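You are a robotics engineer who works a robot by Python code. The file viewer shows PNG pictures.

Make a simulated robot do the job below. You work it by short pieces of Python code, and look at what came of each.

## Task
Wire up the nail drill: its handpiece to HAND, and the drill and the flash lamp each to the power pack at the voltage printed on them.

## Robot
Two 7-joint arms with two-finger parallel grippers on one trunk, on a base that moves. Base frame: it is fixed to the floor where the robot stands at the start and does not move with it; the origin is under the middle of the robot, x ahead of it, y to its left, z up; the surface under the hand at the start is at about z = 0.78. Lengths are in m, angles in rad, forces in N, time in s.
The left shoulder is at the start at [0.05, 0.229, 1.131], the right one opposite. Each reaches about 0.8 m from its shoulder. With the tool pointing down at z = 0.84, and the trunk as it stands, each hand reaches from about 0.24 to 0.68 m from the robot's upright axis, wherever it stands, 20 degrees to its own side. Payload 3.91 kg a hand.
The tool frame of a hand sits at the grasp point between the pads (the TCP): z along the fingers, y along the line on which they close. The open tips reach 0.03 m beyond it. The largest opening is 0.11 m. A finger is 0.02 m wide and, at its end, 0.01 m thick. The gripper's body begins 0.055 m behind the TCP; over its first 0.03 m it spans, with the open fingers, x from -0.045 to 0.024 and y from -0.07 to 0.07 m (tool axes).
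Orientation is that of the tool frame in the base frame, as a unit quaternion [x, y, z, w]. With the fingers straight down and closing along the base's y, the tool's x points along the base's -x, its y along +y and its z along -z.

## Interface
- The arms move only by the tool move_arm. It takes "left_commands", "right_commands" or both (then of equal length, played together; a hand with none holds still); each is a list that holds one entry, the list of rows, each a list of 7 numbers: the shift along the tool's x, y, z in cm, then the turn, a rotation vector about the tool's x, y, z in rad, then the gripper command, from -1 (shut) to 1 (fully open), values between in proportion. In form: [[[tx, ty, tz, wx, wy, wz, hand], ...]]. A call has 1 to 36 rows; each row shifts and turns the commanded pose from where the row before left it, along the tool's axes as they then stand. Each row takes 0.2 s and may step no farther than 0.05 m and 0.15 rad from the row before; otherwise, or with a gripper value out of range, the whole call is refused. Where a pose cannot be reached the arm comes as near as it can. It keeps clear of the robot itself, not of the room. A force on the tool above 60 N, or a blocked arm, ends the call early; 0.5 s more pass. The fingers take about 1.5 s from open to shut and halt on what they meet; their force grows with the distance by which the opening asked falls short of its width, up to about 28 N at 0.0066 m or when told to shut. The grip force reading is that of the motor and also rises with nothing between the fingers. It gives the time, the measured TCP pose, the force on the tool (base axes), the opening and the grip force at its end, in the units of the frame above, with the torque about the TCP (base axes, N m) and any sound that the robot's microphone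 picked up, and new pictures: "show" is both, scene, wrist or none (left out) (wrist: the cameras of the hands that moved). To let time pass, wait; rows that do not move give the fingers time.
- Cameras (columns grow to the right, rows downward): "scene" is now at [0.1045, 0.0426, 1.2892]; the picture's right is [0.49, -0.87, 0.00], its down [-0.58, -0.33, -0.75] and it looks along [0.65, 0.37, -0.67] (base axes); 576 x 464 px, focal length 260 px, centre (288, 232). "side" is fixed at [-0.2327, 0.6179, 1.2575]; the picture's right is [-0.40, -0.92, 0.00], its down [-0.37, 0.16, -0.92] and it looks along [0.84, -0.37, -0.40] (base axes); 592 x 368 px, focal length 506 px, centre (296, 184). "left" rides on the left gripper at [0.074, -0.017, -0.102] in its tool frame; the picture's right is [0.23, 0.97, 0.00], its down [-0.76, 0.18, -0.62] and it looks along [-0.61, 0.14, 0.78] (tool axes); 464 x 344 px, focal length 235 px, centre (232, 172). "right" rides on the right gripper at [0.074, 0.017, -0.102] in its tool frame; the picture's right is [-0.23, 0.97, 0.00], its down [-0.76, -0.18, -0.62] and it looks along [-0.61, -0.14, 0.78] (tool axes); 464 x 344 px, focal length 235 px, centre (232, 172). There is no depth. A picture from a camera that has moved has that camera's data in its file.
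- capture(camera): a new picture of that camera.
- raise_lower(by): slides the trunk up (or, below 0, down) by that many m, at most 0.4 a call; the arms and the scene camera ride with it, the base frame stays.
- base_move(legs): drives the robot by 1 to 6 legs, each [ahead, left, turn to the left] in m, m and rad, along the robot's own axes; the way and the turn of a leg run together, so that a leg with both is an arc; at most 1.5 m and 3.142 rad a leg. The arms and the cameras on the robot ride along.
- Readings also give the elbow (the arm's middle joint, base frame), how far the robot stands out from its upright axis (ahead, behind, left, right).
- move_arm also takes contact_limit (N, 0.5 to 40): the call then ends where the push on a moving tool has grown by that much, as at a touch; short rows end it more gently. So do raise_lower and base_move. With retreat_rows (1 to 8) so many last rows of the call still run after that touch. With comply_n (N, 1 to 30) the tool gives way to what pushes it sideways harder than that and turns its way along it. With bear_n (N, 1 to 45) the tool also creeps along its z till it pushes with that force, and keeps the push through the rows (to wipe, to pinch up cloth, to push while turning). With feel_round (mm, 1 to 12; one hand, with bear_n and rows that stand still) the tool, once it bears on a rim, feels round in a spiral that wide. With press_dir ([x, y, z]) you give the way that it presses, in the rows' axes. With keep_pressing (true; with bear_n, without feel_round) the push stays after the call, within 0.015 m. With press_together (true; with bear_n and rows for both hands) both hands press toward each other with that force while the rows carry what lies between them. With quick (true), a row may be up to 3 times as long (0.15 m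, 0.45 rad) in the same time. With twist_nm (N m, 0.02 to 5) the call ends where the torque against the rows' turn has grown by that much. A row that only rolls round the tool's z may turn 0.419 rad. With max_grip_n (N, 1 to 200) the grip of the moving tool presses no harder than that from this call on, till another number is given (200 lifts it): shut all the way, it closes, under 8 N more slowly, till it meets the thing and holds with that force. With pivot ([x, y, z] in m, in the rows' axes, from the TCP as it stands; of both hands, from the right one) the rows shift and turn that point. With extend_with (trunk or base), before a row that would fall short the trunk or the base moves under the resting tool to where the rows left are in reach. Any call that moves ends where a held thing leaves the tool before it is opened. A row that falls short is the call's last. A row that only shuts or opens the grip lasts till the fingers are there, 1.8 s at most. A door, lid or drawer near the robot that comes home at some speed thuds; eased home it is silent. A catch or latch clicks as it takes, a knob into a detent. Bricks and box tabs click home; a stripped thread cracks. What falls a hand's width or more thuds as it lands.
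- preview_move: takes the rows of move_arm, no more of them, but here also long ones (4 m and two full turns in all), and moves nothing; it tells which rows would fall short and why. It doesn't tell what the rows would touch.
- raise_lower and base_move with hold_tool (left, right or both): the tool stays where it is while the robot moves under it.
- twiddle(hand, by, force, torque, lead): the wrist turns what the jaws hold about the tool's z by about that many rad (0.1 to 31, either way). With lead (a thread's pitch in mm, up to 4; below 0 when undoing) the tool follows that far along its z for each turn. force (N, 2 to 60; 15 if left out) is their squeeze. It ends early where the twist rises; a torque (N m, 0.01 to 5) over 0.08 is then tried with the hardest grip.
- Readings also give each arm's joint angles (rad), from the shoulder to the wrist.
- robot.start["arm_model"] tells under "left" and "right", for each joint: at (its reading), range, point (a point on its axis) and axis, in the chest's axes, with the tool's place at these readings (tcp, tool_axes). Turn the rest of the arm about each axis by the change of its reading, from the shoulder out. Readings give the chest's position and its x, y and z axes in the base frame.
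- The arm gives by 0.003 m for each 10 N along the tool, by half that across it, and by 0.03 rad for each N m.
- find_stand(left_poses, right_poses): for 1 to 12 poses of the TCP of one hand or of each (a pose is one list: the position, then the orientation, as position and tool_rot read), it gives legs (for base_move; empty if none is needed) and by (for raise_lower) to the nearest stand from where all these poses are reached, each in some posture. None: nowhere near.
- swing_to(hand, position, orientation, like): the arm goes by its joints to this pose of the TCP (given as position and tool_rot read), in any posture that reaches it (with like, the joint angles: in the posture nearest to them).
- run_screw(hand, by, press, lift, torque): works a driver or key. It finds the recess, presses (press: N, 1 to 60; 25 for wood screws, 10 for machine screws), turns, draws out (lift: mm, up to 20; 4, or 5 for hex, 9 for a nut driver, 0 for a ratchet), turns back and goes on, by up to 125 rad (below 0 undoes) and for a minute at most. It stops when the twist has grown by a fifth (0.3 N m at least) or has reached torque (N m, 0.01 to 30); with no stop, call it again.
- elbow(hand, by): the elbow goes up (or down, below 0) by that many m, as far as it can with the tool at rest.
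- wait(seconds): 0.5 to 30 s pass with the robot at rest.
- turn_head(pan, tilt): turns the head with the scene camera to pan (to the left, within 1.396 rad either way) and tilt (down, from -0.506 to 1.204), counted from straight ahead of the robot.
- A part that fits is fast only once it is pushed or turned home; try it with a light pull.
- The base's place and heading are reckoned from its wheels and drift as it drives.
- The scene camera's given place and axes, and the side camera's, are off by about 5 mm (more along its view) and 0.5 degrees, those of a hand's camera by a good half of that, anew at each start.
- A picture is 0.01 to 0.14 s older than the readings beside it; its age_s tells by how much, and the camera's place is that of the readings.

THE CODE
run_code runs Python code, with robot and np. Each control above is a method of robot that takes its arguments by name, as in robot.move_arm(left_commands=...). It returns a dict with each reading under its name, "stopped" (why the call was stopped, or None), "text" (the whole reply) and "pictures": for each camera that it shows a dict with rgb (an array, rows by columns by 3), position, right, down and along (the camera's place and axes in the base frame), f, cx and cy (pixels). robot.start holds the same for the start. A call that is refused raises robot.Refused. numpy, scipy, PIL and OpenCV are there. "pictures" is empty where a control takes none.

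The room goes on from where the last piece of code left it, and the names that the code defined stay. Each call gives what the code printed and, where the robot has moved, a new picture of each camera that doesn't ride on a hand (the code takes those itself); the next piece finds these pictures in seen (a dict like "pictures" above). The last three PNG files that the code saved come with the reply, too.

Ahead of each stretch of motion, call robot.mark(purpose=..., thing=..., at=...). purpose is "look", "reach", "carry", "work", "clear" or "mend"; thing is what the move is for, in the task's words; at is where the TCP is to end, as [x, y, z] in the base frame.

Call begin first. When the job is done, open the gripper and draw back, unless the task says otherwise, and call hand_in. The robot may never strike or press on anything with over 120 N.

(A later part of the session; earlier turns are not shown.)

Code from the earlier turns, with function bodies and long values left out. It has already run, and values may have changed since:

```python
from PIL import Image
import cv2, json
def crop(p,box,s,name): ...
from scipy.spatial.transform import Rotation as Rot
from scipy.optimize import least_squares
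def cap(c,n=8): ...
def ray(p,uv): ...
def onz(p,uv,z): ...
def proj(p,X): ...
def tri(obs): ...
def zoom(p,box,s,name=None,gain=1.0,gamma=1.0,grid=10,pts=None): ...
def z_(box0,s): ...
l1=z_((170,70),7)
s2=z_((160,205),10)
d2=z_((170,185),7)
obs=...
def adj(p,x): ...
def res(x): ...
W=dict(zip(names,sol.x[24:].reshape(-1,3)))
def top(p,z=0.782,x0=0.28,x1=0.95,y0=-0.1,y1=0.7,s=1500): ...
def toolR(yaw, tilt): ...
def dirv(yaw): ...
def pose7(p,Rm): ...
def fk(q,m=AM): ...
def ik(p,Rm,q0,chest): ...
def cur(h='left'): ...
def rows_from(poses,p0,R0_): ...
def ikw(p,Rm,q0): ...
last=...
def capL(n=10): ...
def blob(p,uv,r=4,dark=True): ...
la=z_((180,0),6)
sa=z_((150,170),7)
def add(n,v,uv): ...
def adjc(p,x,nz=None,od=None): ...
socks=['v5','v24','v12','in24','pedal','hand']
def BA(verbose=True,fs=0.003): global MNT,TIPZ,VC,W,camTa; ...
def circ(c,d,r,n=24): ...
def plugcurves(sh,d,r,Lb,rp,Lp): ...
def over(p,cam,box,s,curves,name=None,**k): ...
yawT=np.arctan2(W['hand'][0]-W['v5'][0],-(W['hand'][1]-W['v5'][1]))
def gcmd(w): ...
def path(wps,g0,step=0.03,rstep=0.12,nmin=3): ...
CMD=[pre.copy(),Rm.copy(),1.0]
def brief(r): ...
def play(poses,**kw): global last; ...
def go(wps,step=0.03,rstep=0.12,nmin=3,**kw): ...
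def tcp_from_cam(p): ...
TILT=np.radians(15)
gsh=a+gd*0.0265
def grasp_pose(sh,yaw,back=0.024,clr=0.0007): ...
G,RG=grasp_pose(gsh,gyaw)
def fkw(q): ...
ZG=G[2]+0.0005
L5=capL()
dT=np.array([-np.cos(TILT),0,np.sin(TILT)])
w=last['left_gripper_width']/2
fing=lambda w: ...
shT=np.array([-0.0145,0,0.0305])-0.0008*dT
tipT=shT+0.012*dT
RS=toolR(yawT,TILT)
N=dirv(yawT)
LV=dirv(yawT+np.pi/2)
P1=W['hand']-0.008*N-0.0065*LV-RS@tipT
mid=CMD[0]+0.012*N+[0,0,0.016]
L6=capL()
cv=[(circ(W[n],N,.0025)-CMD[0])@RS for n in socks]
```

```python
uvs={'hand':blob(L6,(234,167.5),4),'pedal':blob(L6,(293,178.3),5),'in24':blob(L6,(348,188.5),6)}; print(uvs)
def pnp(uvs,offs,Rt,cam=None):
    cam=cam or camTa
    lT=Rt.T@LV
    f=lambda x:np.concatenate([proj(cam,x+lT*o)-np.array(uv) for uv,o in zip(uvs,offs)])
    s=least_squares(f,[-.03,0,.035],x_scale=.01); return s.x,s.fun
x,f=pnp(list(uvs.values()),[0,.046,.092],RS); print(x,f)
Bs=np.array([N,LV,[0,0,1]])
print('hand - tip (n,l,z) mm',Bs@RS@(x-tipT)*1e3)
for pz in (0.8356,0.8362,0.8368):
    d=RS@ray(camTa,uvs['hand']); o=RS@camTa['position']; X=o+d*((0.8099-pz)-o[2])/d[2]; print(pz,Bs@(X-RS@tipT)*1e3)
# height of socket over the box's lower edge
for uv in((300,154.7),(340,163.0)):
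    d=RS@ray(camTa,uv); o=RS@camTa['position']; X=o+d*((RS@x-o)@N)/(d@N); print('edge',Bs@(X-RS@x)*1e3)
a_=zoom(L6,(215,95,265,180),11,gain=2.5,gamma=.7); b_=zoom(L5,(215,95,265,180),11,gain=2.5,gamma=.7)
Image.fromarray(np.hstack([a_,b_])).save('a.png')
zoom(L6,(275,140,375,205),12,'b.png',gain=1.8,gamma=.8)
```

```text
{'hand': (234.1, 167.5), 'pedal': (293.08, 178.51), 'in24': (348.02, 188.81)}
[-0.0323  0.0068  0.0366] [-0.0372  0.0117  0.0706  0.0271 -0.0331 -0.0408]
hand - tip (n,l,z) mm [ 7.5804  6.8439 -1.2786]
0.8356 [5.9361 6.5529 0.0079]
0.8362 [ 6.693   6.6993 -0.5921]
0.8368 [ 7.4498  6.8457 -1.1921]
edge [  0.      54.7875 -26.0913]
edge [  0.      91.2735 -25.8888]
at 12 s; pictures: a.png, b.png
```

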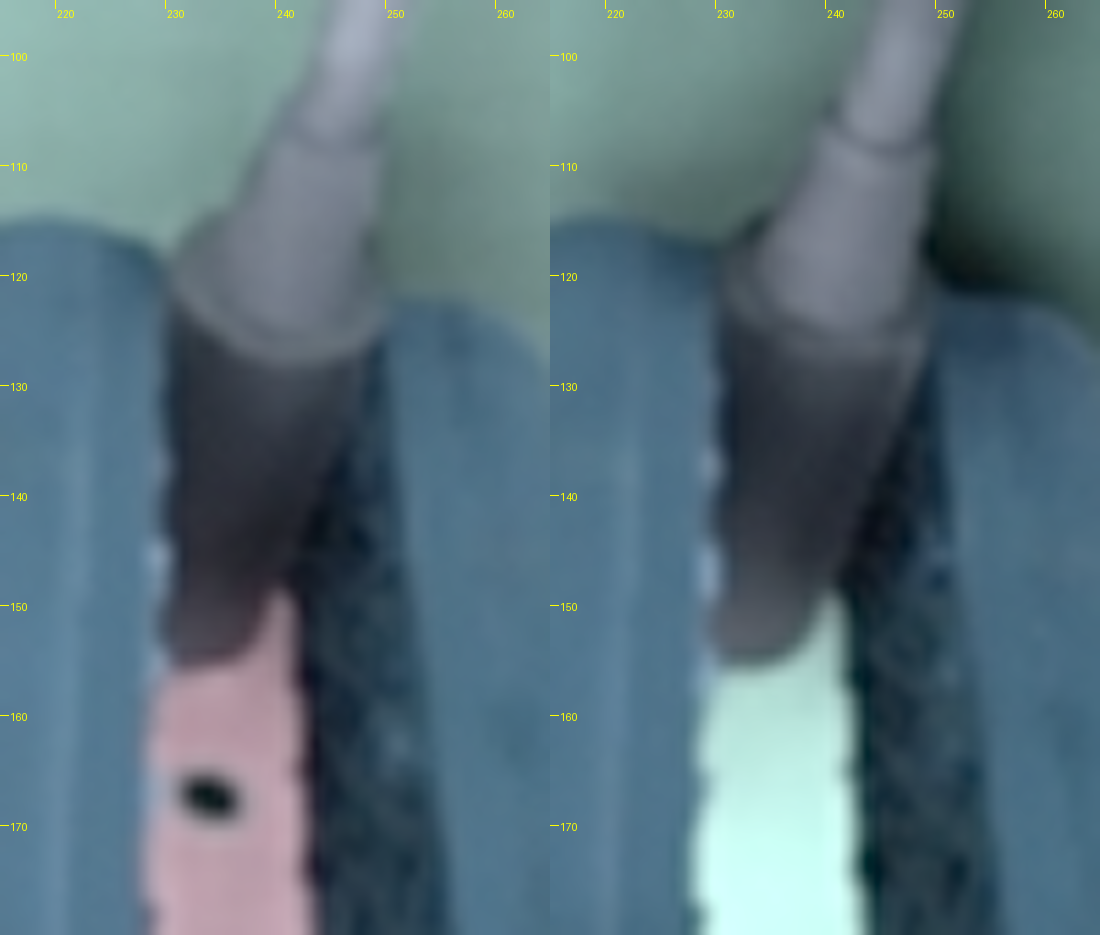

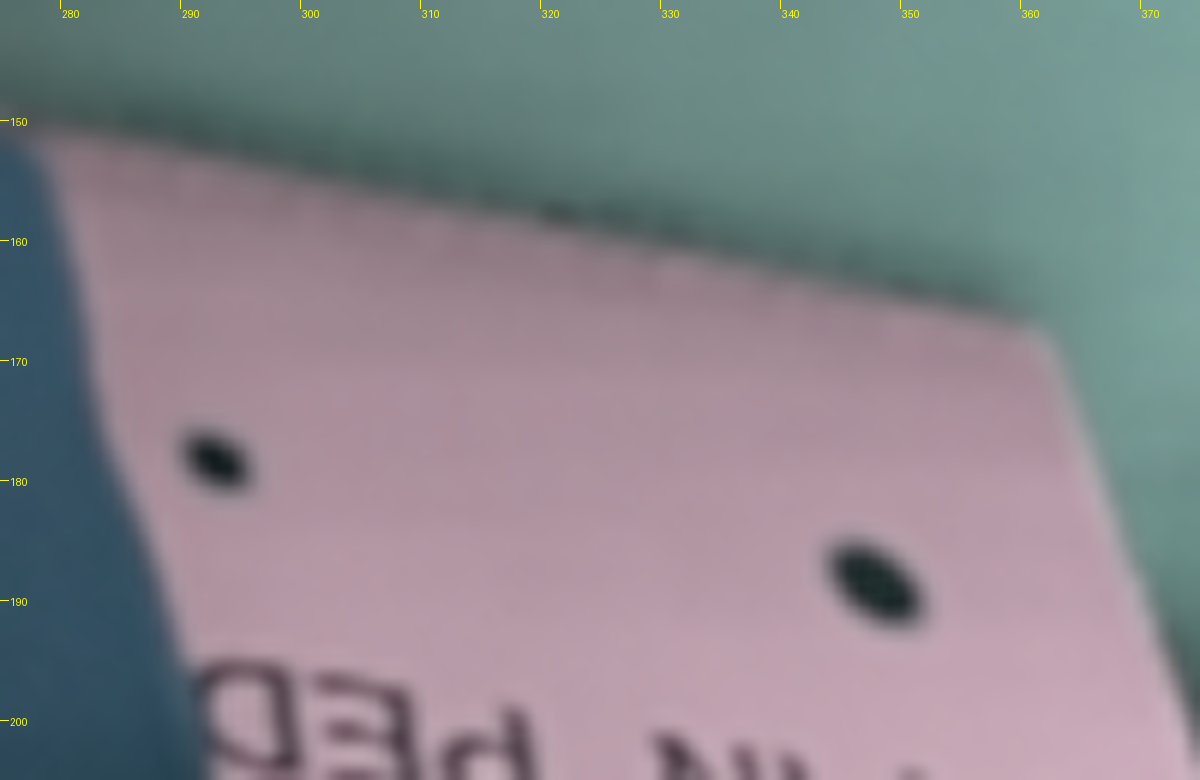

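```python
P6=CMD[0].copy(); F6=fkw(last['left_joint angles'])[0]
A0=P6+0.0068*LV+[0,0,-0.0017]+0.0083*N   # pin at the face
robot.mark(purpose='work',thing="handpiece's plug into HAND",at=[float(v) for v in A0+0.012*N])
ps=[(P6+(A0-0.004*N-P6)*s,RS,-1) for s in(.3,.7,1)]+[(A0+d*N,RS,-1) for d in np.arange(-0.0025,0.0136,0.001)]
r=play(ps,contact_limit=4)
print('moved',Bs@(fkw(last['left_joint angles'])[0]-F6)*1e3)
L7=capL(); print(Bs@(tcp_from_cam(L7)[0]-A0)*1e3)
over(L7,camTa,(170,90,380,225),6,plugcurves(shT,dT,.0055,.025,.00175,.012),'a.png',gain=1.8,gamma=.8)
```

```text
{'stopped': "stopped in row 8 (left hand): the force on the tool changed by as much as was asked; the commanded pose now lies on the row's line, as far along as the tool got", 'time_s': 14.6, 'position': [0.74, 0.1503, 0.8359], 'tool_rot': [-0.109, 0.985, 0.015, 0.13], 'contact_force': [-0.8, -0.7, 0.4], 'wrist_torque': [0.01, 0.0, -0.03], 'gripper_width': 0.0106, 'finger_force': 27.8, 'joint angles': [1.314, 0.757, -1.499, 1.133, 1.227, -1.243, 0.965], "left joints allow a turn about the tool's z of": [4.014, -2.094], 'robot x, y, heading': [0.0518, -0.0054, -0.309], 'chest position': [0.0543, -0.0082, 1.1331], 'stopped in row 8 (left hand)': "the force on the tool changed by as much as was asked; the commanded pose now lies on the row's line, as far along as the tool got"}
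err mm [-14.9331  -5.029    1.9979] rot [ 0.0014 -0.0005 -0.0002]
moved [ 6.2277  8.4574 -2.4208]
[-1.26   -0.0789  0.373 ]
at 15 s; pictures: scene, side, a.png
```

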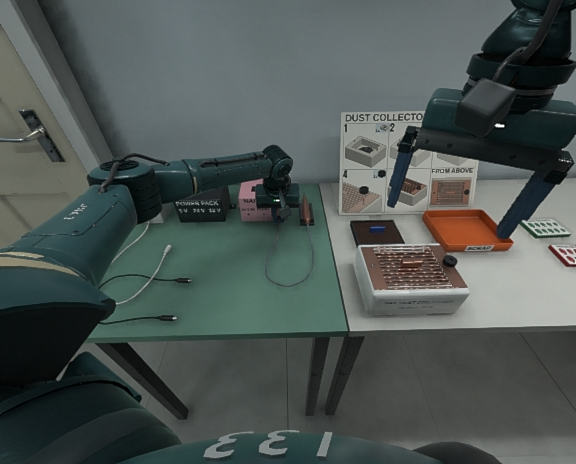

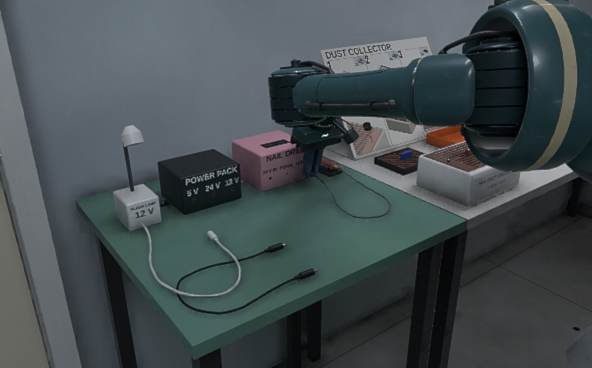

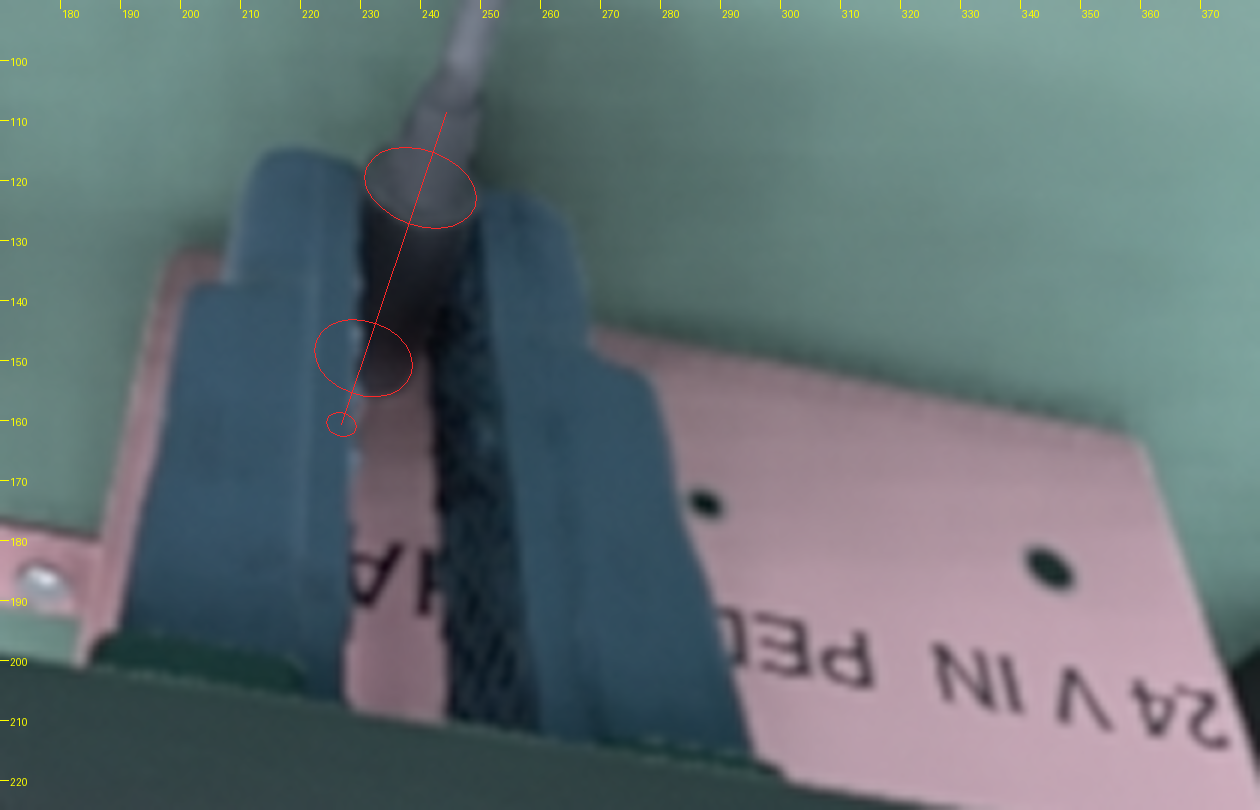

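```python
def blob2(p,uv,r,ch=0):
    g=cv2.resize(p['f32'][...,ch],None,fx=8,fy=8,interpolation=cv2.INTER_CUBIC)
    x0,y0=int((uv[0]-r)*8),int((uv[1]-r)*8); a=g[y0:y0+16*r,x0:x0+16*r]
    th=(a[8*r-8:8*r+8,8*r-8:8*r+8].min()+np.percentile(a,70))/2
    n,lab,st,cen=cv2.connectedComponentsWithStats((a<th).astype(np.uint8)); k=lab[8*r,8*r]
    return ((cen[k][0]+.5+x0)/8,(cen[k][1]+.5+y0)/8),st[k][2:]/[8,8,64]
for p,us,of in((L6,[(234,167.5),(293,178.5),(348,188.8)],[0,.046,.092]),(L6,[(293,178.5),(348,188.8)],[.046,.092]),(L7,[(287.5,174),(345,184.6)],[.046,.092])):
    bs=[blob2(p,u,7) for u in us]; print(bs)
    x,f=pnp([b[0] for b in bs],of,RS); print(Bs@RS@(x-tipT)*1e3,f,proj(camTa,x))
print(proj(camTa,tipT),proj(camTa,tipT+.002*dT))
zoom(L7,(215,135,255,180),20,'a.png',gain=2.5,gamma=.7)
D7=cap('side',10);S7=cap('scene',10)
Image.fromarray(np.hstack([zoom(D7,(275,140,335,195),11,gain=1.8,gamma=.7),zoom(S7,(250,185,310,240),11,gain=1.8,gamma=.7)])).save('b.png')
```

```text
[((np.float64(234.09035326086956), np.float64(167.49784873188406)), array([ 5.375,  4.25 , 17.25 ])), ((np.float64(293.0519398530762), np.float64(178.47239439853075)), array([ 5.125 ,  4.375 , 17.0156])), ((np.float64(347.96750232126277), np.float64(188.7310817084494)), array([ 7.375 ,  6.625 , 33.6562]))]
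[ 7.6362  6.8516 -1.3542] [-0.0294 -0.0208  0.067   0.0258 -0.0378 -0.0044] [234.0609 167.4771]
[((np.float64(293.0519398530762), np.float64(178.47239439853075)), array([ 5.125 ,  4.375 , 17.0156])), ((np.float64(347.96750232126277), np.float64(188.7310817084494)), array([ 7.375 ,  6.625 , 33.6562]))]
[ 7.3764  6.6576 -1.156 ] [-0.0009  0.0049  0.0009 -0.0051] [233.8693 167.4327]
[((np.float64(287.5059210526316), np.float64(174.0186403508772)), array([ 5.5   ,  4.375 , 17.8125])), ((np.float64(344.9437419974392), np.float64(184.8379481434059)), array([ 7.75  ,  6.875 , 36.6094]))]
[ 0.8554 -0.8169  0.8928] [ 0.0026 -0.0137 -0.0027  0.0142] [225.4138 162.2773]
[226.9034 160.7543] [226.3184 162.4965]
at 15 s; pictures: a.png, b.png
```

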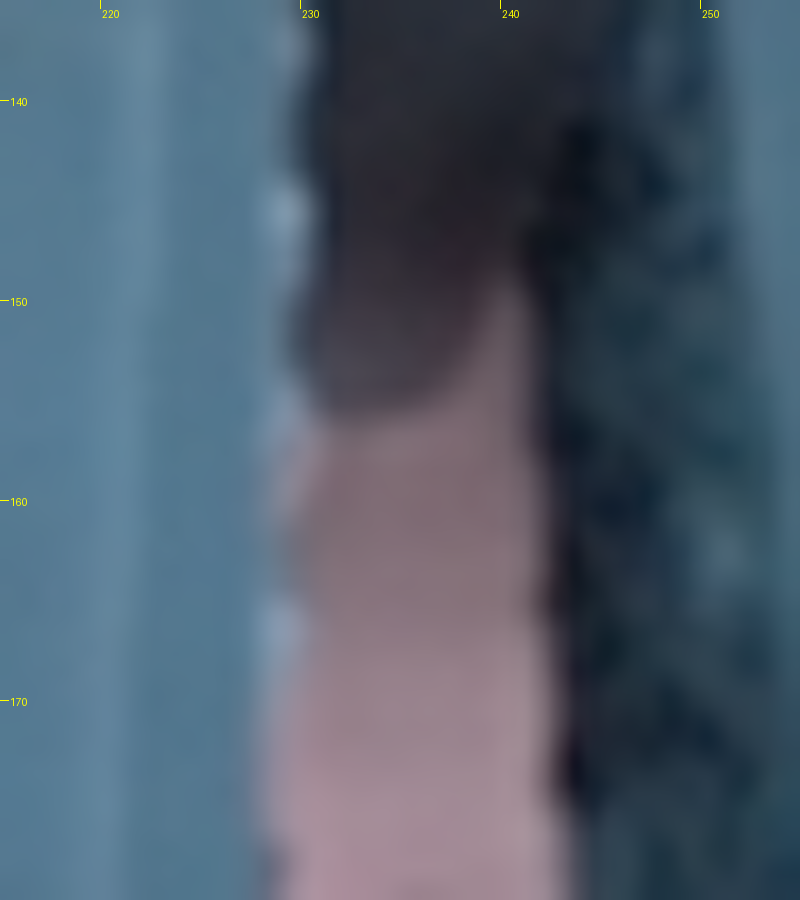

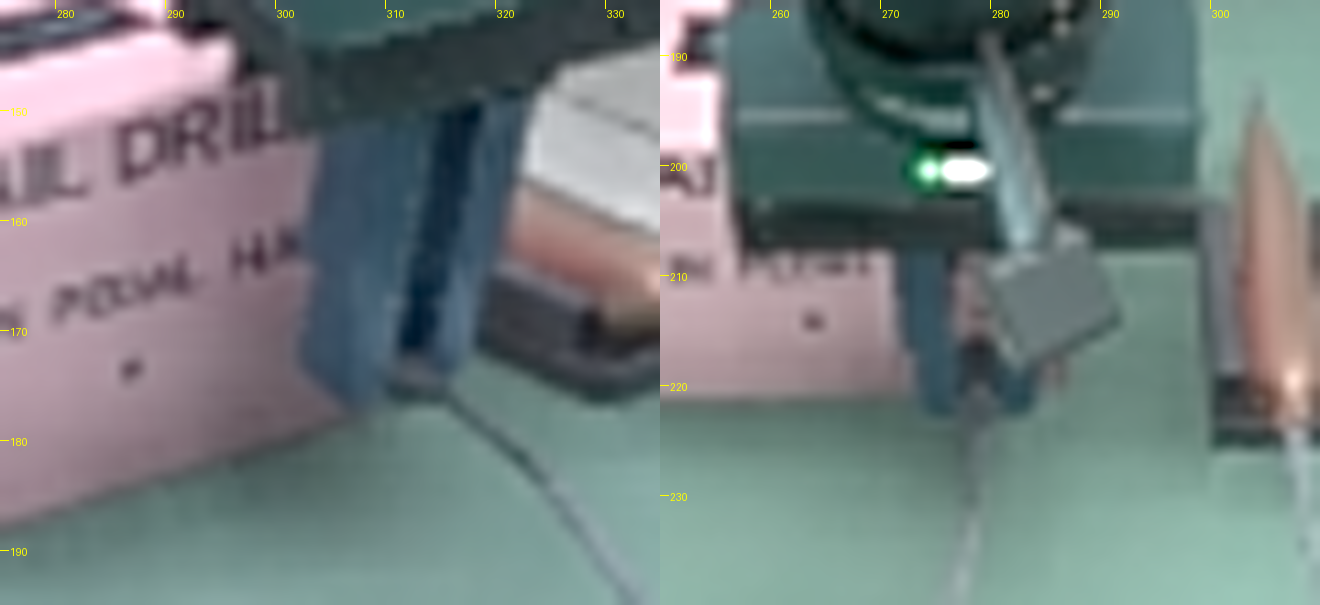

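```python
CMD[0]=A0-0.0017*N
F7=fkw(last['left_joint angles'])[0]
A1=CMD[0]-0.0004*N-0.0007*LV+[0,0,0.0005]
play([(A1,RS,-1)])
def meas(guess,offs,Rt,r=7):
    p=capL(6); bs=[blob2(p,proj(camTa,guess+Rt.T@LV*o),r) for o in offs]
    x,f=pnp([b[0] for b in bs],offs,Rt); return x,p
x,L8=meas(x-RS.T@(-0.0004*N-0.0007*LV+[0,0,0.0005]),[.046,.092],RS); print('hole-tip',Bs@RS@(x-tipT)*1e3)
r=play([(A1,RS,-1)]*5,bear_n=14,feel_round=4,press_dir=[float(v) for v in dT])
print(r['text'])
print('moved',Bs@(fkw(last['left_joint angles'])[0]-F7)*1e3)
L9=capL()
over(L9,camTa,(170,90,380,225),6,plugcurves(shT,dT,.0055,.025,.00175,.012),'a.png',gain=1.8,gamma=.8)
```

```text
{'stopped': None, 'time_s': 15.1, 'position': [0.7395, 0.1521, 0.8361], 'tool_rot': [-0.109, 0.985, 0.015, 0.13], 'contact_force': [0.6, -0.3, -0.2], 'wrist_torque': [0.02, 0.0, 0.01], 'gripper_width': 0.0106, 'finger_force': 28.2, 'joint angles': [1.316, 0.757, -1.499, 1.134, 1.229, -1.246, 0.965], "left joints allow a turn about the tool's z of": [4.014, -2.094], 'robot x, y, heading': [0.0518, -0.0054, -0.309], 'chest position': [0.0544, -0.0081, 1.133]}
err mm [-0.3649  0.8696  1.6979] rot [ 0.0014 -0.0005 -0.0002]
hole-tip [-3.6996 -5.5033  4.9155]
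{'stopped': 'stopped in row 5 (left hand): it sank and bears again, or is held from two sides; the commanded pose is now the measured one', 'time_s': 20.2, 'position': [0.7555, 0.1553, 0.8385], 'tool_rot': [-0.109, 0.99, 0.007, 0.088], 'contact_force': [-4.2, -0.1, 1.7], 'mean force': [-6.21, -1.74, 0.97], 'wrist_torque': [0.01, 0.04, 0.0], 'gripper_width': 0.0106, 'finger_force': 28.2, 'joint angles': [1.325, 0.67, -1.457, 0.918, 1.319, -1.295, 0.801], "left joints allow a turn about the tool's z of": [3.665, -2.269], 'the left tool went since the first touch': [0.0084, 0.0019, 0.0017], 'robot x, y, heading': [0.0519, -0.0054, -0.309], 'chest position': [0.054, -0.0082, 1.133], 'heard': 'snap', 'stopped in row 5 (left hand)': 'it sank and bears again, or is held from two sides; the commanded pose is now the measured one'}
err mm [15.6351  4.0696  4.0979] rot [-0.0237  0.0819 -0.0021]
time_s: 20.2
left_position: [0.7555, 0.1553, 0.8385]
left_tool_rot: [-0.109, 0.99, 0.007, 0.088]
left_contact_force: [-4.2, -0.1, 1.7]
left_mean force: [-6.21, -1.74, 0.97]
left_wrist_torque: [0.01, 0.04, 0.0]
left_gripper_width: 0.0106
left_finger_force: 28.2
left_joint angles: [1.325, 0.67, -1.457, 0.918, 1.319, -1.295, 0.801]
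left_elbow: [0.4613, 0.2845, 1.0711]
right_position: [0.4527, -0.1298, 1.1212]
right_tool_rot: [0.154, 0.988, 0.001, 0.0]
right_contact_force: [0.1, 0.3, 0.2]
right_mean force: [0.02, 0.03, 0.05]
right_wrist_torque: [-0.01, 0.03, -0.03]
right_gripper_width: 0.1101
right_finger_force: 0.1
right_joint angles: [1.799, 0.187, -1.279, 1.513, -1.353, 1.909, -1.744]
right_elbow: [0.3028, -0.3701, 1.2076]
left joints allow a turn about the tool's z of: [3.665, -2.269]
the left tool went since the first touch: [0.0084, 0.0019, 0.0017]
trunk travel left (down, up): [-0.352, 0.151]
robot x, y, heading: [0.0519, -0.0054, -0.309]
stands out: [0.659, 0.295, 0.467, 0.331]
chest position: [0.054, -0.0082, 1.133]
chest axes: [[0.9525, -0.3045, 0.0005], [0.3045, 0.9525, 0.0003], [-0.0006, -0.0002, 1.0]]
head pan, tilt: [0.515, 0.728]
heard: snap
stopped in row 5 (left hand): it sank and bears again, or is held from two sides; the commanded pose is now the measured one
moved [16.0118 -1.1443  3.3625]
at 20 s; pictures: scene, side, a.png
```

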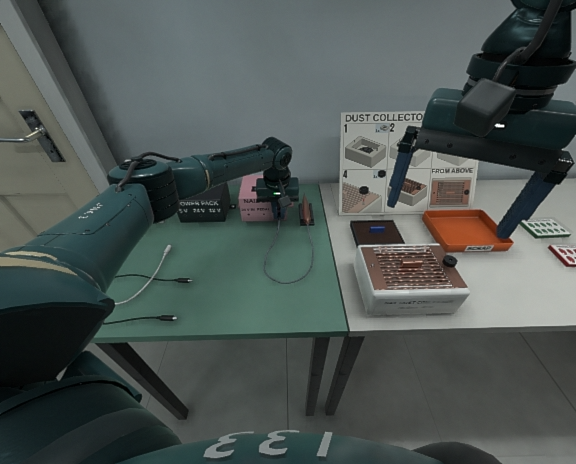

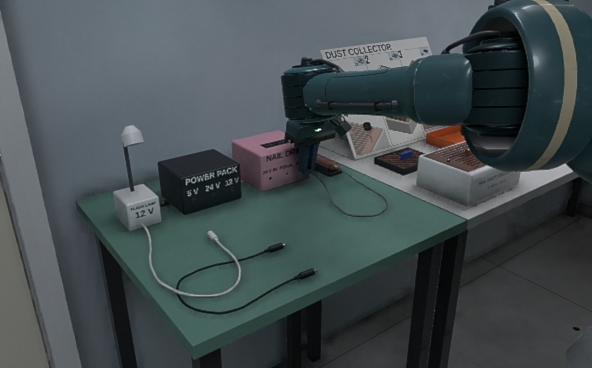

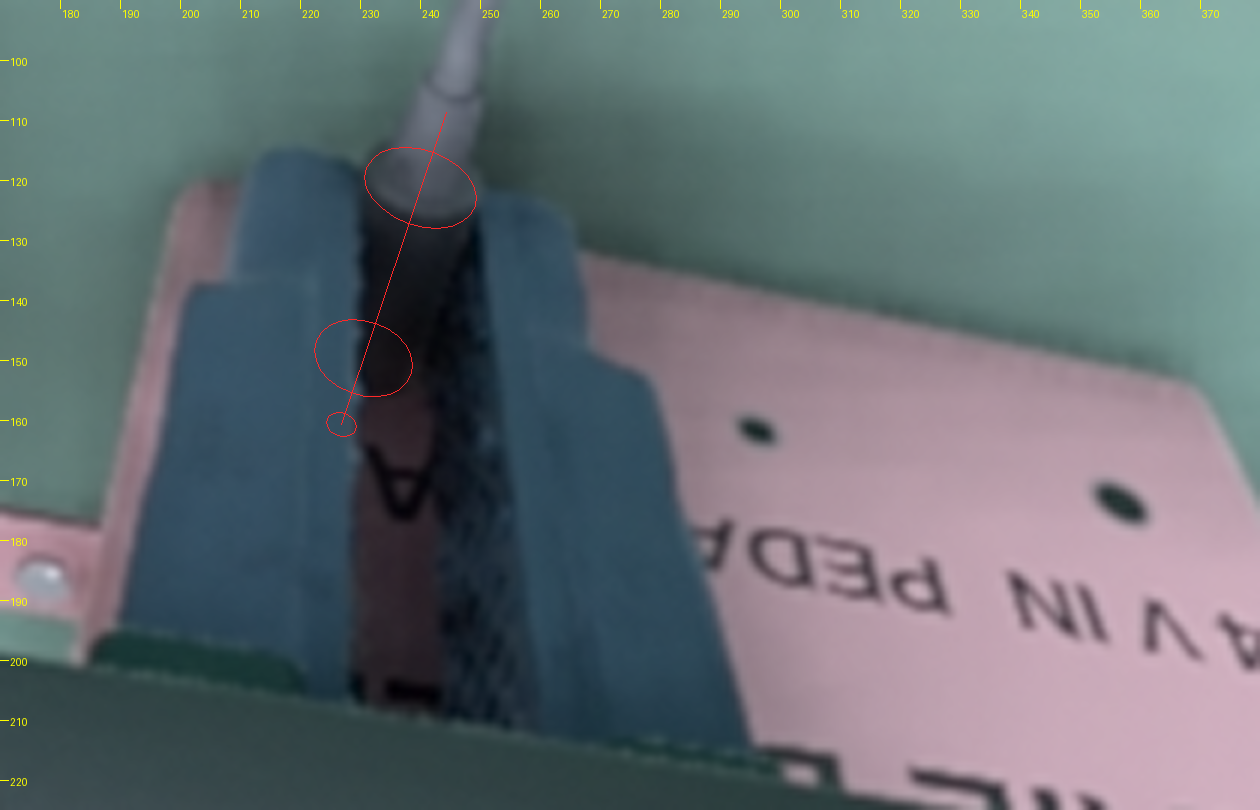

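```python
def sync():
    p=capL(1); a,Ra=cur(); b,Rb=tcp_from_cam(p); c_,Rc=fkw(last['left_joint angles'])
    CMD[0]=(a+b+c_+[.0007,-.0018,.0005])/3; CMD[1]=Rot.from_matrix([Ra,Rb]).mean().as_matrix()
sync(); R9=CMD[1].copy()
bs=[blob2(L9,u,7)[0] for u in((296,161.7),(356.7,173.8))]
x9,f=pnp(bs,[.046,.092],R9); print(x9,f,'hole - shoulder',Bs@R9@(x9-shT)*1e3)
d9=R9.T@N
over(L9,camTa,(205,90,275,180),11,plugcurves(x9,d9,.0055,.025,.00175,.0),'a.png',gain=2.5,gamma=.7)
F9=fkw(last['left_joint angles'])[0]
P9=CMD[0].copy()
robot.mark(purpose='work',thing="handpiece's plug in HAND (light pull)",at=[float(v) for v in P9-0.001*N])
play([(P9-0.0005*N,R9,-1)]+[(P9-0.001*N,R9,-1)]*4)
print('moved',Bs@(fkw(last['left_joint angles'])[0]-F9)*1e3, 'force',Bs@last['left_mean force'])
```

```text
[-0.0132 -0.0003  0.0305] [ 0.0064 -0.0317 -0.0066  0.033 ] hole - shoulder [-0.5109 -0.2809 -0.3057]
{'stopped': None, 'time_s': 21.4, 'position': [0.7553, 0.1554, 0.8384], 'tool_rot': [-0.108, 0.99, 0.006, 0.09], 'contact_force': [0.7, -1.1, 2.0], 'mean force': [0.27, -1.33, 1.7], 'wrist_torque': [-0.01, -0.11, -0.08], 'gripper_width': 0.0106, 'finger_force': 28.5, 'joint angles': [1.323, 0.677, -1.457, 0.93, 1.316, -1.29, 0.805], "left joints allow a turn about the tool's z of": [3.665, -2.269], 'robot x, y, heading': [0.0518, -0.0054, -0.309], 'chest position': [0.0542, -0.0083, 1.1331]}
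err mm [0.8685 0.5616 0.1322] rot [-0.0015 -0.0047 -0.0026]
moved [-0.4136  0.6521 -0.2891] force [-0.0277 -1.3568  1.7   ]
at 21 s; pictures: scene, side, a.png
```

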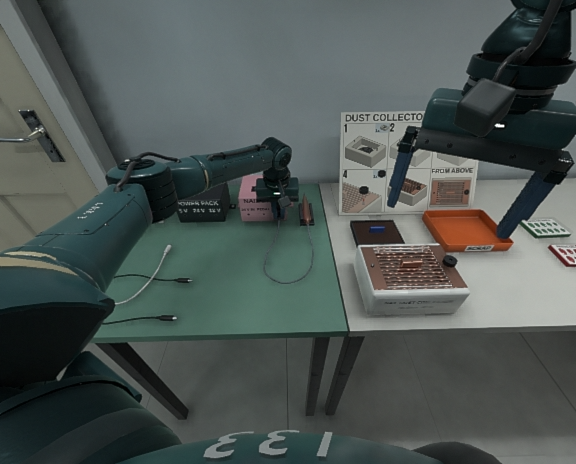

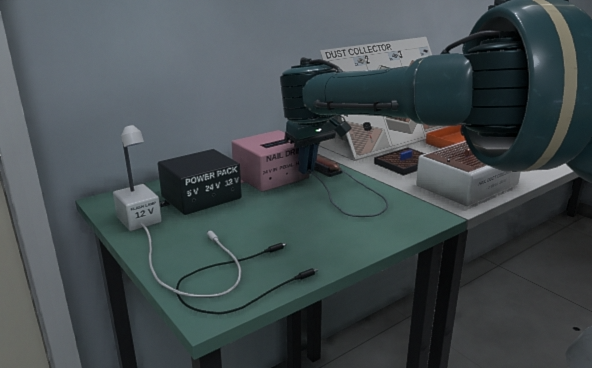

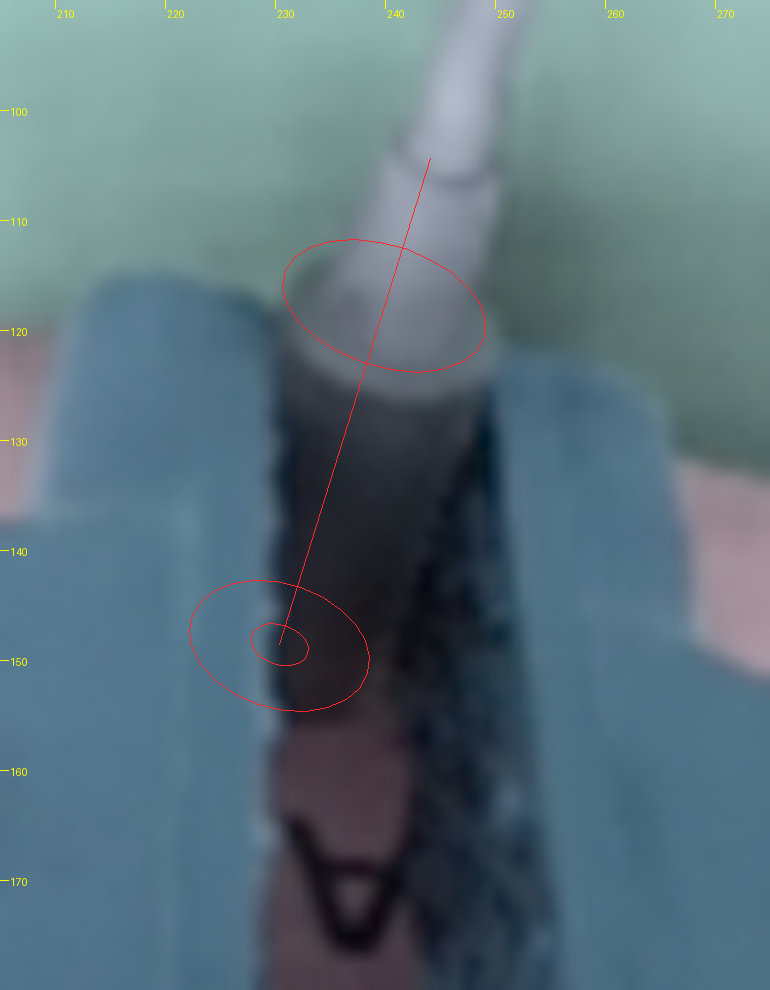

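```python
play([(P9-0.0016*N,R9,-1)]*4)
print('moved',Bs@(fkw(last['left_joint angles'])[0]-F9)*1e3, 'force',Bs@last['left_mean force'])
L10=capL(6); bs=[blob2(L10,u,7)[0] for u in((296,161.7),(356.7,173.8))]
x10,f=pnp(bs,[.046,.092],R9); print(bs,Bs@R9@(x10-x9)*1e3)
S10=cap('scene',10); cS=adjc(S10,MNT['S'])
# black plugs: fit shoulder and rear from the earlier views
add('b1r','L1',la(668,475));add('b1r','L',l1(257,543));add('b1r','S1',sa(196,770));add('b1r','S',s2(1037,455));add('b1r','D',d2(700,451))
add('b2r','L1',la(636,96));add('b2r','L',l1(260,243));add('b2r','S1',sa(76,1034));add('b2r','S',s2(865,737));add('b2r','D',d2(912,638))
for n in('b1r','b1sh','b1tip','b2r','b2sh','b2tip'):
    X,e=tri([(VC[v],uv) for v,uv in obs[n]]); W[n]=X; print(n,X,np.abs(e).max())
for b in('b1','b2'):
    d=W[b+'tip']-W[b+'r']; print(np.degrees(np.arctan2(d[1],d[0])),np.linalg.norm(d),np.linalg.norm(W[b+'sh']-W[b+'r']))
```

```text
{'stopped': None, 'time_s': 22.2, 'position': [0.7552, 0.1554, 0.8383], 'tool_rot': [-0.108, 0.99, 0.006, 0.091], 'contact_force': [2.7, -0.6, 1.9], 'mean force': [2.24, -0.79, 2.08], 'wrist_torque': [-0.02, -0.15, -0.01], 'gripper_width': 0.0106, 'finger_force': 27.6, 'joint angles': [1.323, 0.679, -1.457, 0.935, 1.312, -1.288, 0.81], "left joints allow a turn about the tool's z of": [3.84, -2.269], 'robot x, y, heading': [0.0518, -0.0054, -0.309], 'chest position': [0.0544, -0.0082, 1.1331]}
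err mm [1.354  0.693  0.0322] rot [-0.0013 -0.0067 -0.0027]
moved [-0.2168  0.5989  0.0973] force [ 2.0127 -1.2613  2.08  ]
[(np.float64(296.16300306211724), np.float64(161.92459536307962)), (np.float64(356.9889611774744), np.float64(174.0643664675768))] [-0.2563 -0.1656  0.3989]
b1r [0.5026 0.3482 0.7862] 0.34
b1sh [0.5068 0.3228 0.7862] 0.24
b1tip [0.5083 0.3139 0.7862] 0.42
b2r [0.4041 0.333  0.7855] 0.63
b2sh [0.4078 0.3078 0.7865] 0.3
b2tip [0.4098 0.2993 0.7856] 0.27
-80.43984641544868 0.034816766804847195 0.025809897718248296
-80.42092136077022 0.03421294234329951 0.025571939053974355
at 22 s; pictures: scene, side
```

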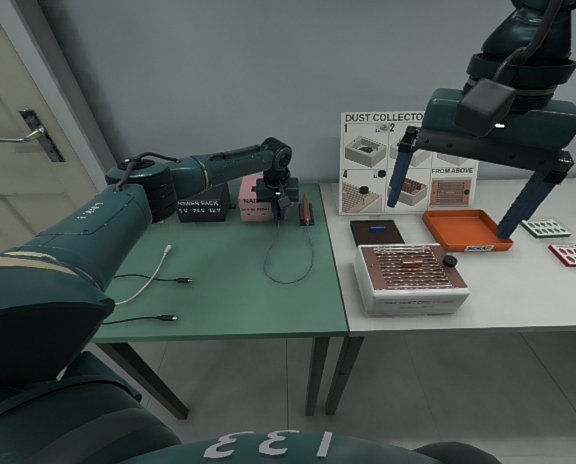

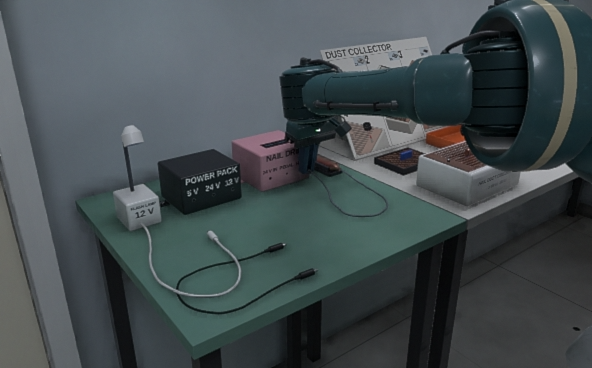

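```python
gO=gcmd(0.030)
robot.mark(purpose='clear',thing="handpiece's plug",at=[float(v) for v in P9-0.02*N+[0,0,0.03]])
play([(P9-0.0012*N,R9,gO)]+[(P9-0.0012*N,R9,gO)]*3)
L11=capL()
zoom(L11,(170,70,380,215),6,'b.png',gain=2,gamma=.8)
yb1=np.radians(-80.4); G1,RG1=grasp_pose(W['b1sh'],yb1); G1[2]=ZG
wps=[(P9-0.015*N+[0,0,0.028],R9,gO),(np.array([0.64,0.22,0.875]),toolR(np.radians(-30),TILT),gO),(G1+[0.006,-0.004,0.040],RG1,gO),(G1+[0,0,0.016],RG1,gO)]
ps=path([tuple(CMD)]+wps,CMD[2],0.025,0.115); print(len(ps),np.abs(np.array(rows_from(ps,CMD[0],CMD[1]))).max(0))
pv=robot.preview_move(left_commands=[rows_from(ps,CMD[0],CMD[1])]); print(pv['text'])
if last['left_gripper_width']>0.025 and 'short' not in pv['text']:
    robot.mark(purpose='reach',thing="drill's power lead, first plug",at=[float(v) for v in G1])
    play(ps)
    L12=capL(); print(tcp_from_cam(L12)[0],fkw(last['left_joint angles'])[0],CMD[0])
    over(L12,adjc(L12,MNT['L']),(190,60,290,170),9,plugcurves(W['b1sh'],dirv(yb1),.0055,.0255,.00275,.0095),'a.png',gain=2,gamma=.8)
```

```text
{'stopped': None, 'time_s': 23.6, 'position': [0.7541, 0.1545, 0.8362], 'tool_rot': [-0.109, 0.99, 0.006, 0.087], 'contact_force': [-0.1, 0.7, -0.5], 'mean force': [-0.16, -0.27, -0.11], 'wrist_torque': [-0.02, -0.04, 0.03], 'gripper_width': 0.0295, 'finger_force': 0.1, 'joint angles': [1.321, 0.675, -1.456, 0.929, 1.318, -1.293, 0.805], "left joints allow a turn about the tool's z of": [3.84, -2.269], 'robot x, y, heading': [0.0518, -0.0054, -0.309], 'chest position': [0.0544, -0.0081, 1.1331]}
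err mm [-0.1363 -0.2946 -2.0678] rot [-0.0023  0.0012 -0.0006]
19 [2.6076 1.2161 1.7366 0.0378 0.0177 0.1417 0.4545]
every row is in reach
{'stopped': None, 'time_s': 27.8, 'position': [0.5047, 0.3444, 0.8254], 'tool_rot': [0.641, 0.756, -0.083, 0.101], 'contact_force': [0.5, -0.2, 0.4], 'wrist_torque': [0.01, -0.01, 0.0], 'gripper_width': 0.0295, 'finger_force': 0.0, 'joint angles': [1.077, 1.702, -1.539, 1.841, 1.759, -0.97, -1.07], "left joints allow a turn about the tool's z of": [1.92, -4.014], 'robot x, y, heading': [0.0518, -0.0054, -0.309], 'chest position': [0.0544, -0.0081, 1.1333]}
err mm [ 1.5578  0.0401 -1.3565] rot [ 0.0002 -0.004  -0.0028]
[0.5058 0.3452 0.8253] [0.5046 0.3472 0.824 ] [0.5031 0.3444 0.8268]
at 28 s; pictures: scene, side, b.png, a.png
```

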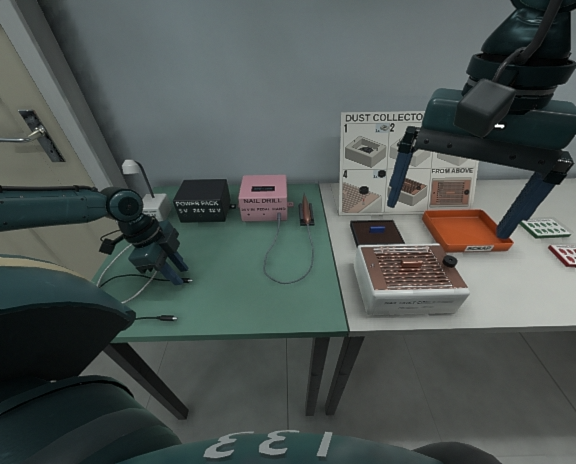

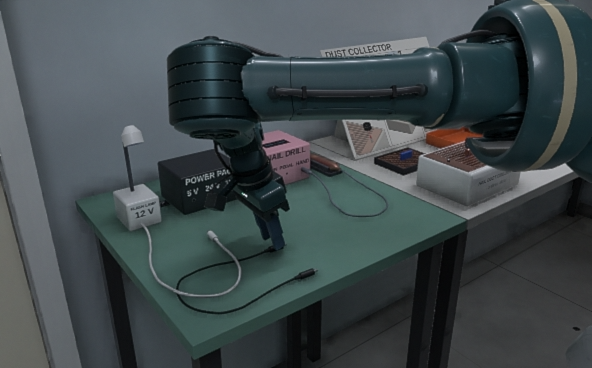

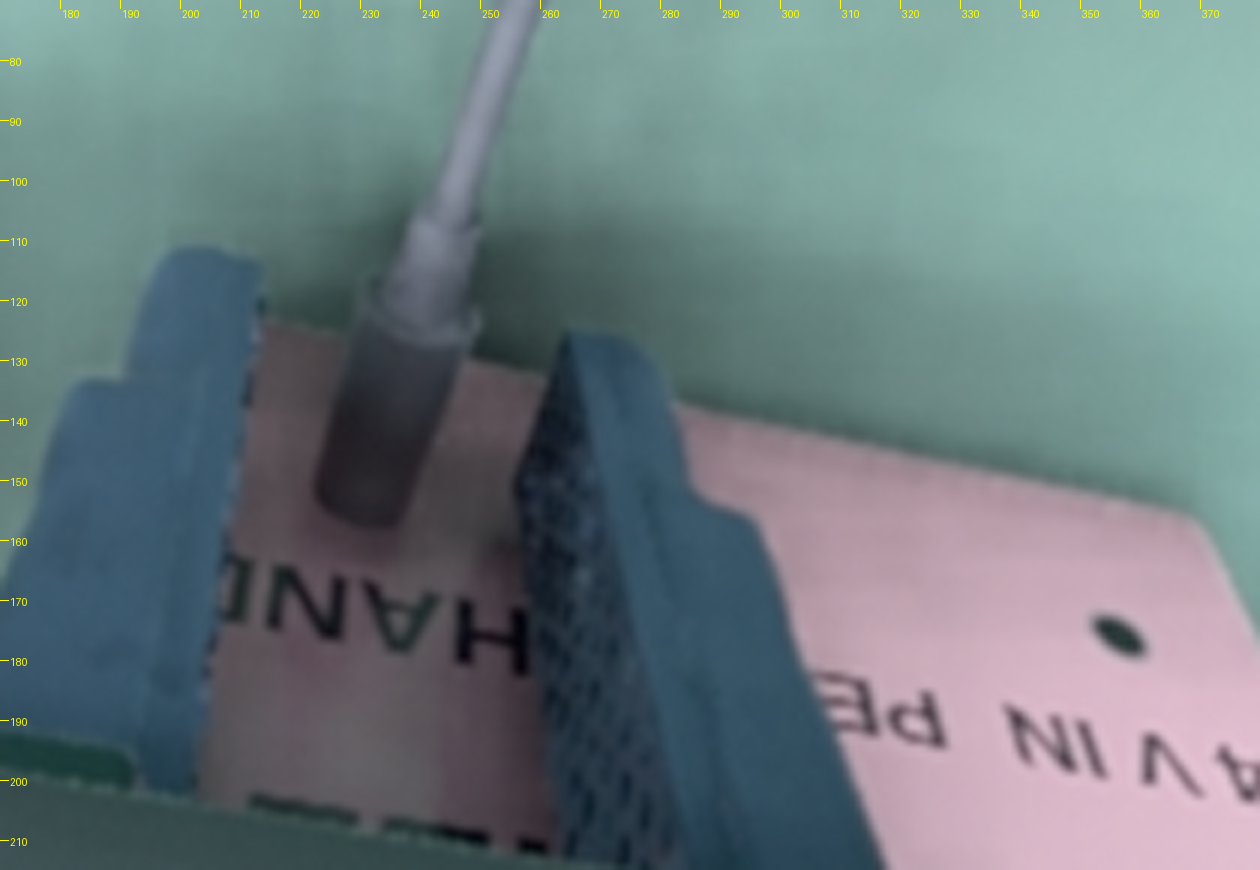

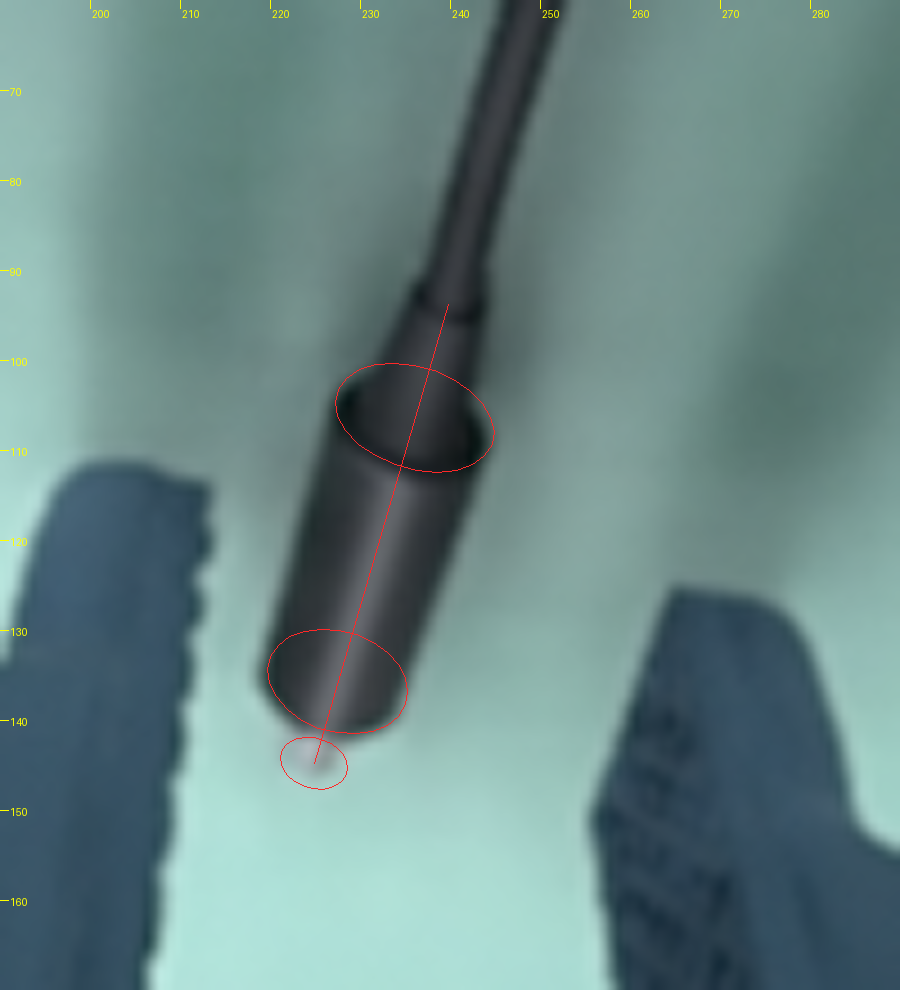

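```python
CMD[0]=np.array([0.5052,0.3450,0.8248])
def ontool(uv,Rt,dz):
    d=Rt@ray(camTa,uv); o=Rt@camTa['position']; return o+d*(dz-o[2])/d[2]
lz=z_((190,60),9)
rr=ontool(lz(412,421),RG1,0.785-CMD[0][2]); ff=ontool(lz(333,686),RG1,0.785-CMD[0][2]); d=ff-rr
print(CMD[0]+ff,np.degrees(np.arctan2(d[1],d[0])),np.linalg.norm(d))
G1,_=grasp_pose(CMD[0]+ff,yb1,back=0.0238); print(G1)
g=gcmd(0.022)
robot.mark(purpose='reach',thing="drill's power lead, first plug",at=[float(v) for v in G1])
zs=[0.009,0.005,0.003,0.002,0.001,0,-0.001,-0.002,-0.003,-0.004,-0.005]
r=play([(G1+[0,0,z],RG1,g) for z in zs],contact_limit=2.5)
L13=capL(); print(tcp_from_cam(L13)[0],fkw(last['left_joint angles'])[0],G1)
cv=[]
for b in('b1','b2'): cv+=[(c-G1)@RG1 for c in plugcurves(np.r_[W[b+'sh'][:2],0.785],dirv(yb1),.0055,.0258,.00275,.0095)]
over(L13,camTa,(30,50,270,175),6,cv,'a.png',gain=2,gamma=.8)
zoom(L13,(0,0,464,260),3,'b.png',gain=1.5,gamma=0.8,grid=20)
```

```text
[0.5063 0.3211 0.785 ] -80.46044245883581 0.025958703831213355
[0.5027 0.3425 0.8103]
{'stopped': "stopped in row 9 (left hand): the force on the tool changed by as much as was asked; the commanded pose now lies on the row's line, as far along as the tool got", 'time_s': 30.2, 'position': [0.502, 0.3442, 0.8123], 'tool_rot': [0.641, 0.756, -0.083, 0.1], 'contact_force': [0.1, -0.2, 0.6], 'wrist_torque': [0.02, -0.01, 0.0], 'gripper_width': 0.0213, 'finger_force': 0.0, 'joint angles': [1.054, 1.688, -1.56, 1.838, 1.747, -0.927, -1.066], "left joints allow a turn about the tool's z of": [1.92, -4.014], 'robot x, y, heading': [0.0518, -0.0054, -0.309], 'chest position': [0.0544, -0.0081, 1.1333], 'stopped in row 9 (left hand)': "the force on the tool changed by as much as was asked; the commanded pose now lies on the row's line, as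 far along as the tool got"}
err mm [-0.6618  1.7116  7.0435] rot [ 0.0015 -0.0025 -0.0029]
[0.502  0.3427 0.8103] [0.5012 0.3452 0.8104] [0.5027 0.3425 0.8103]
at 30 s; pictures: scene, side, a.png, b.png
```

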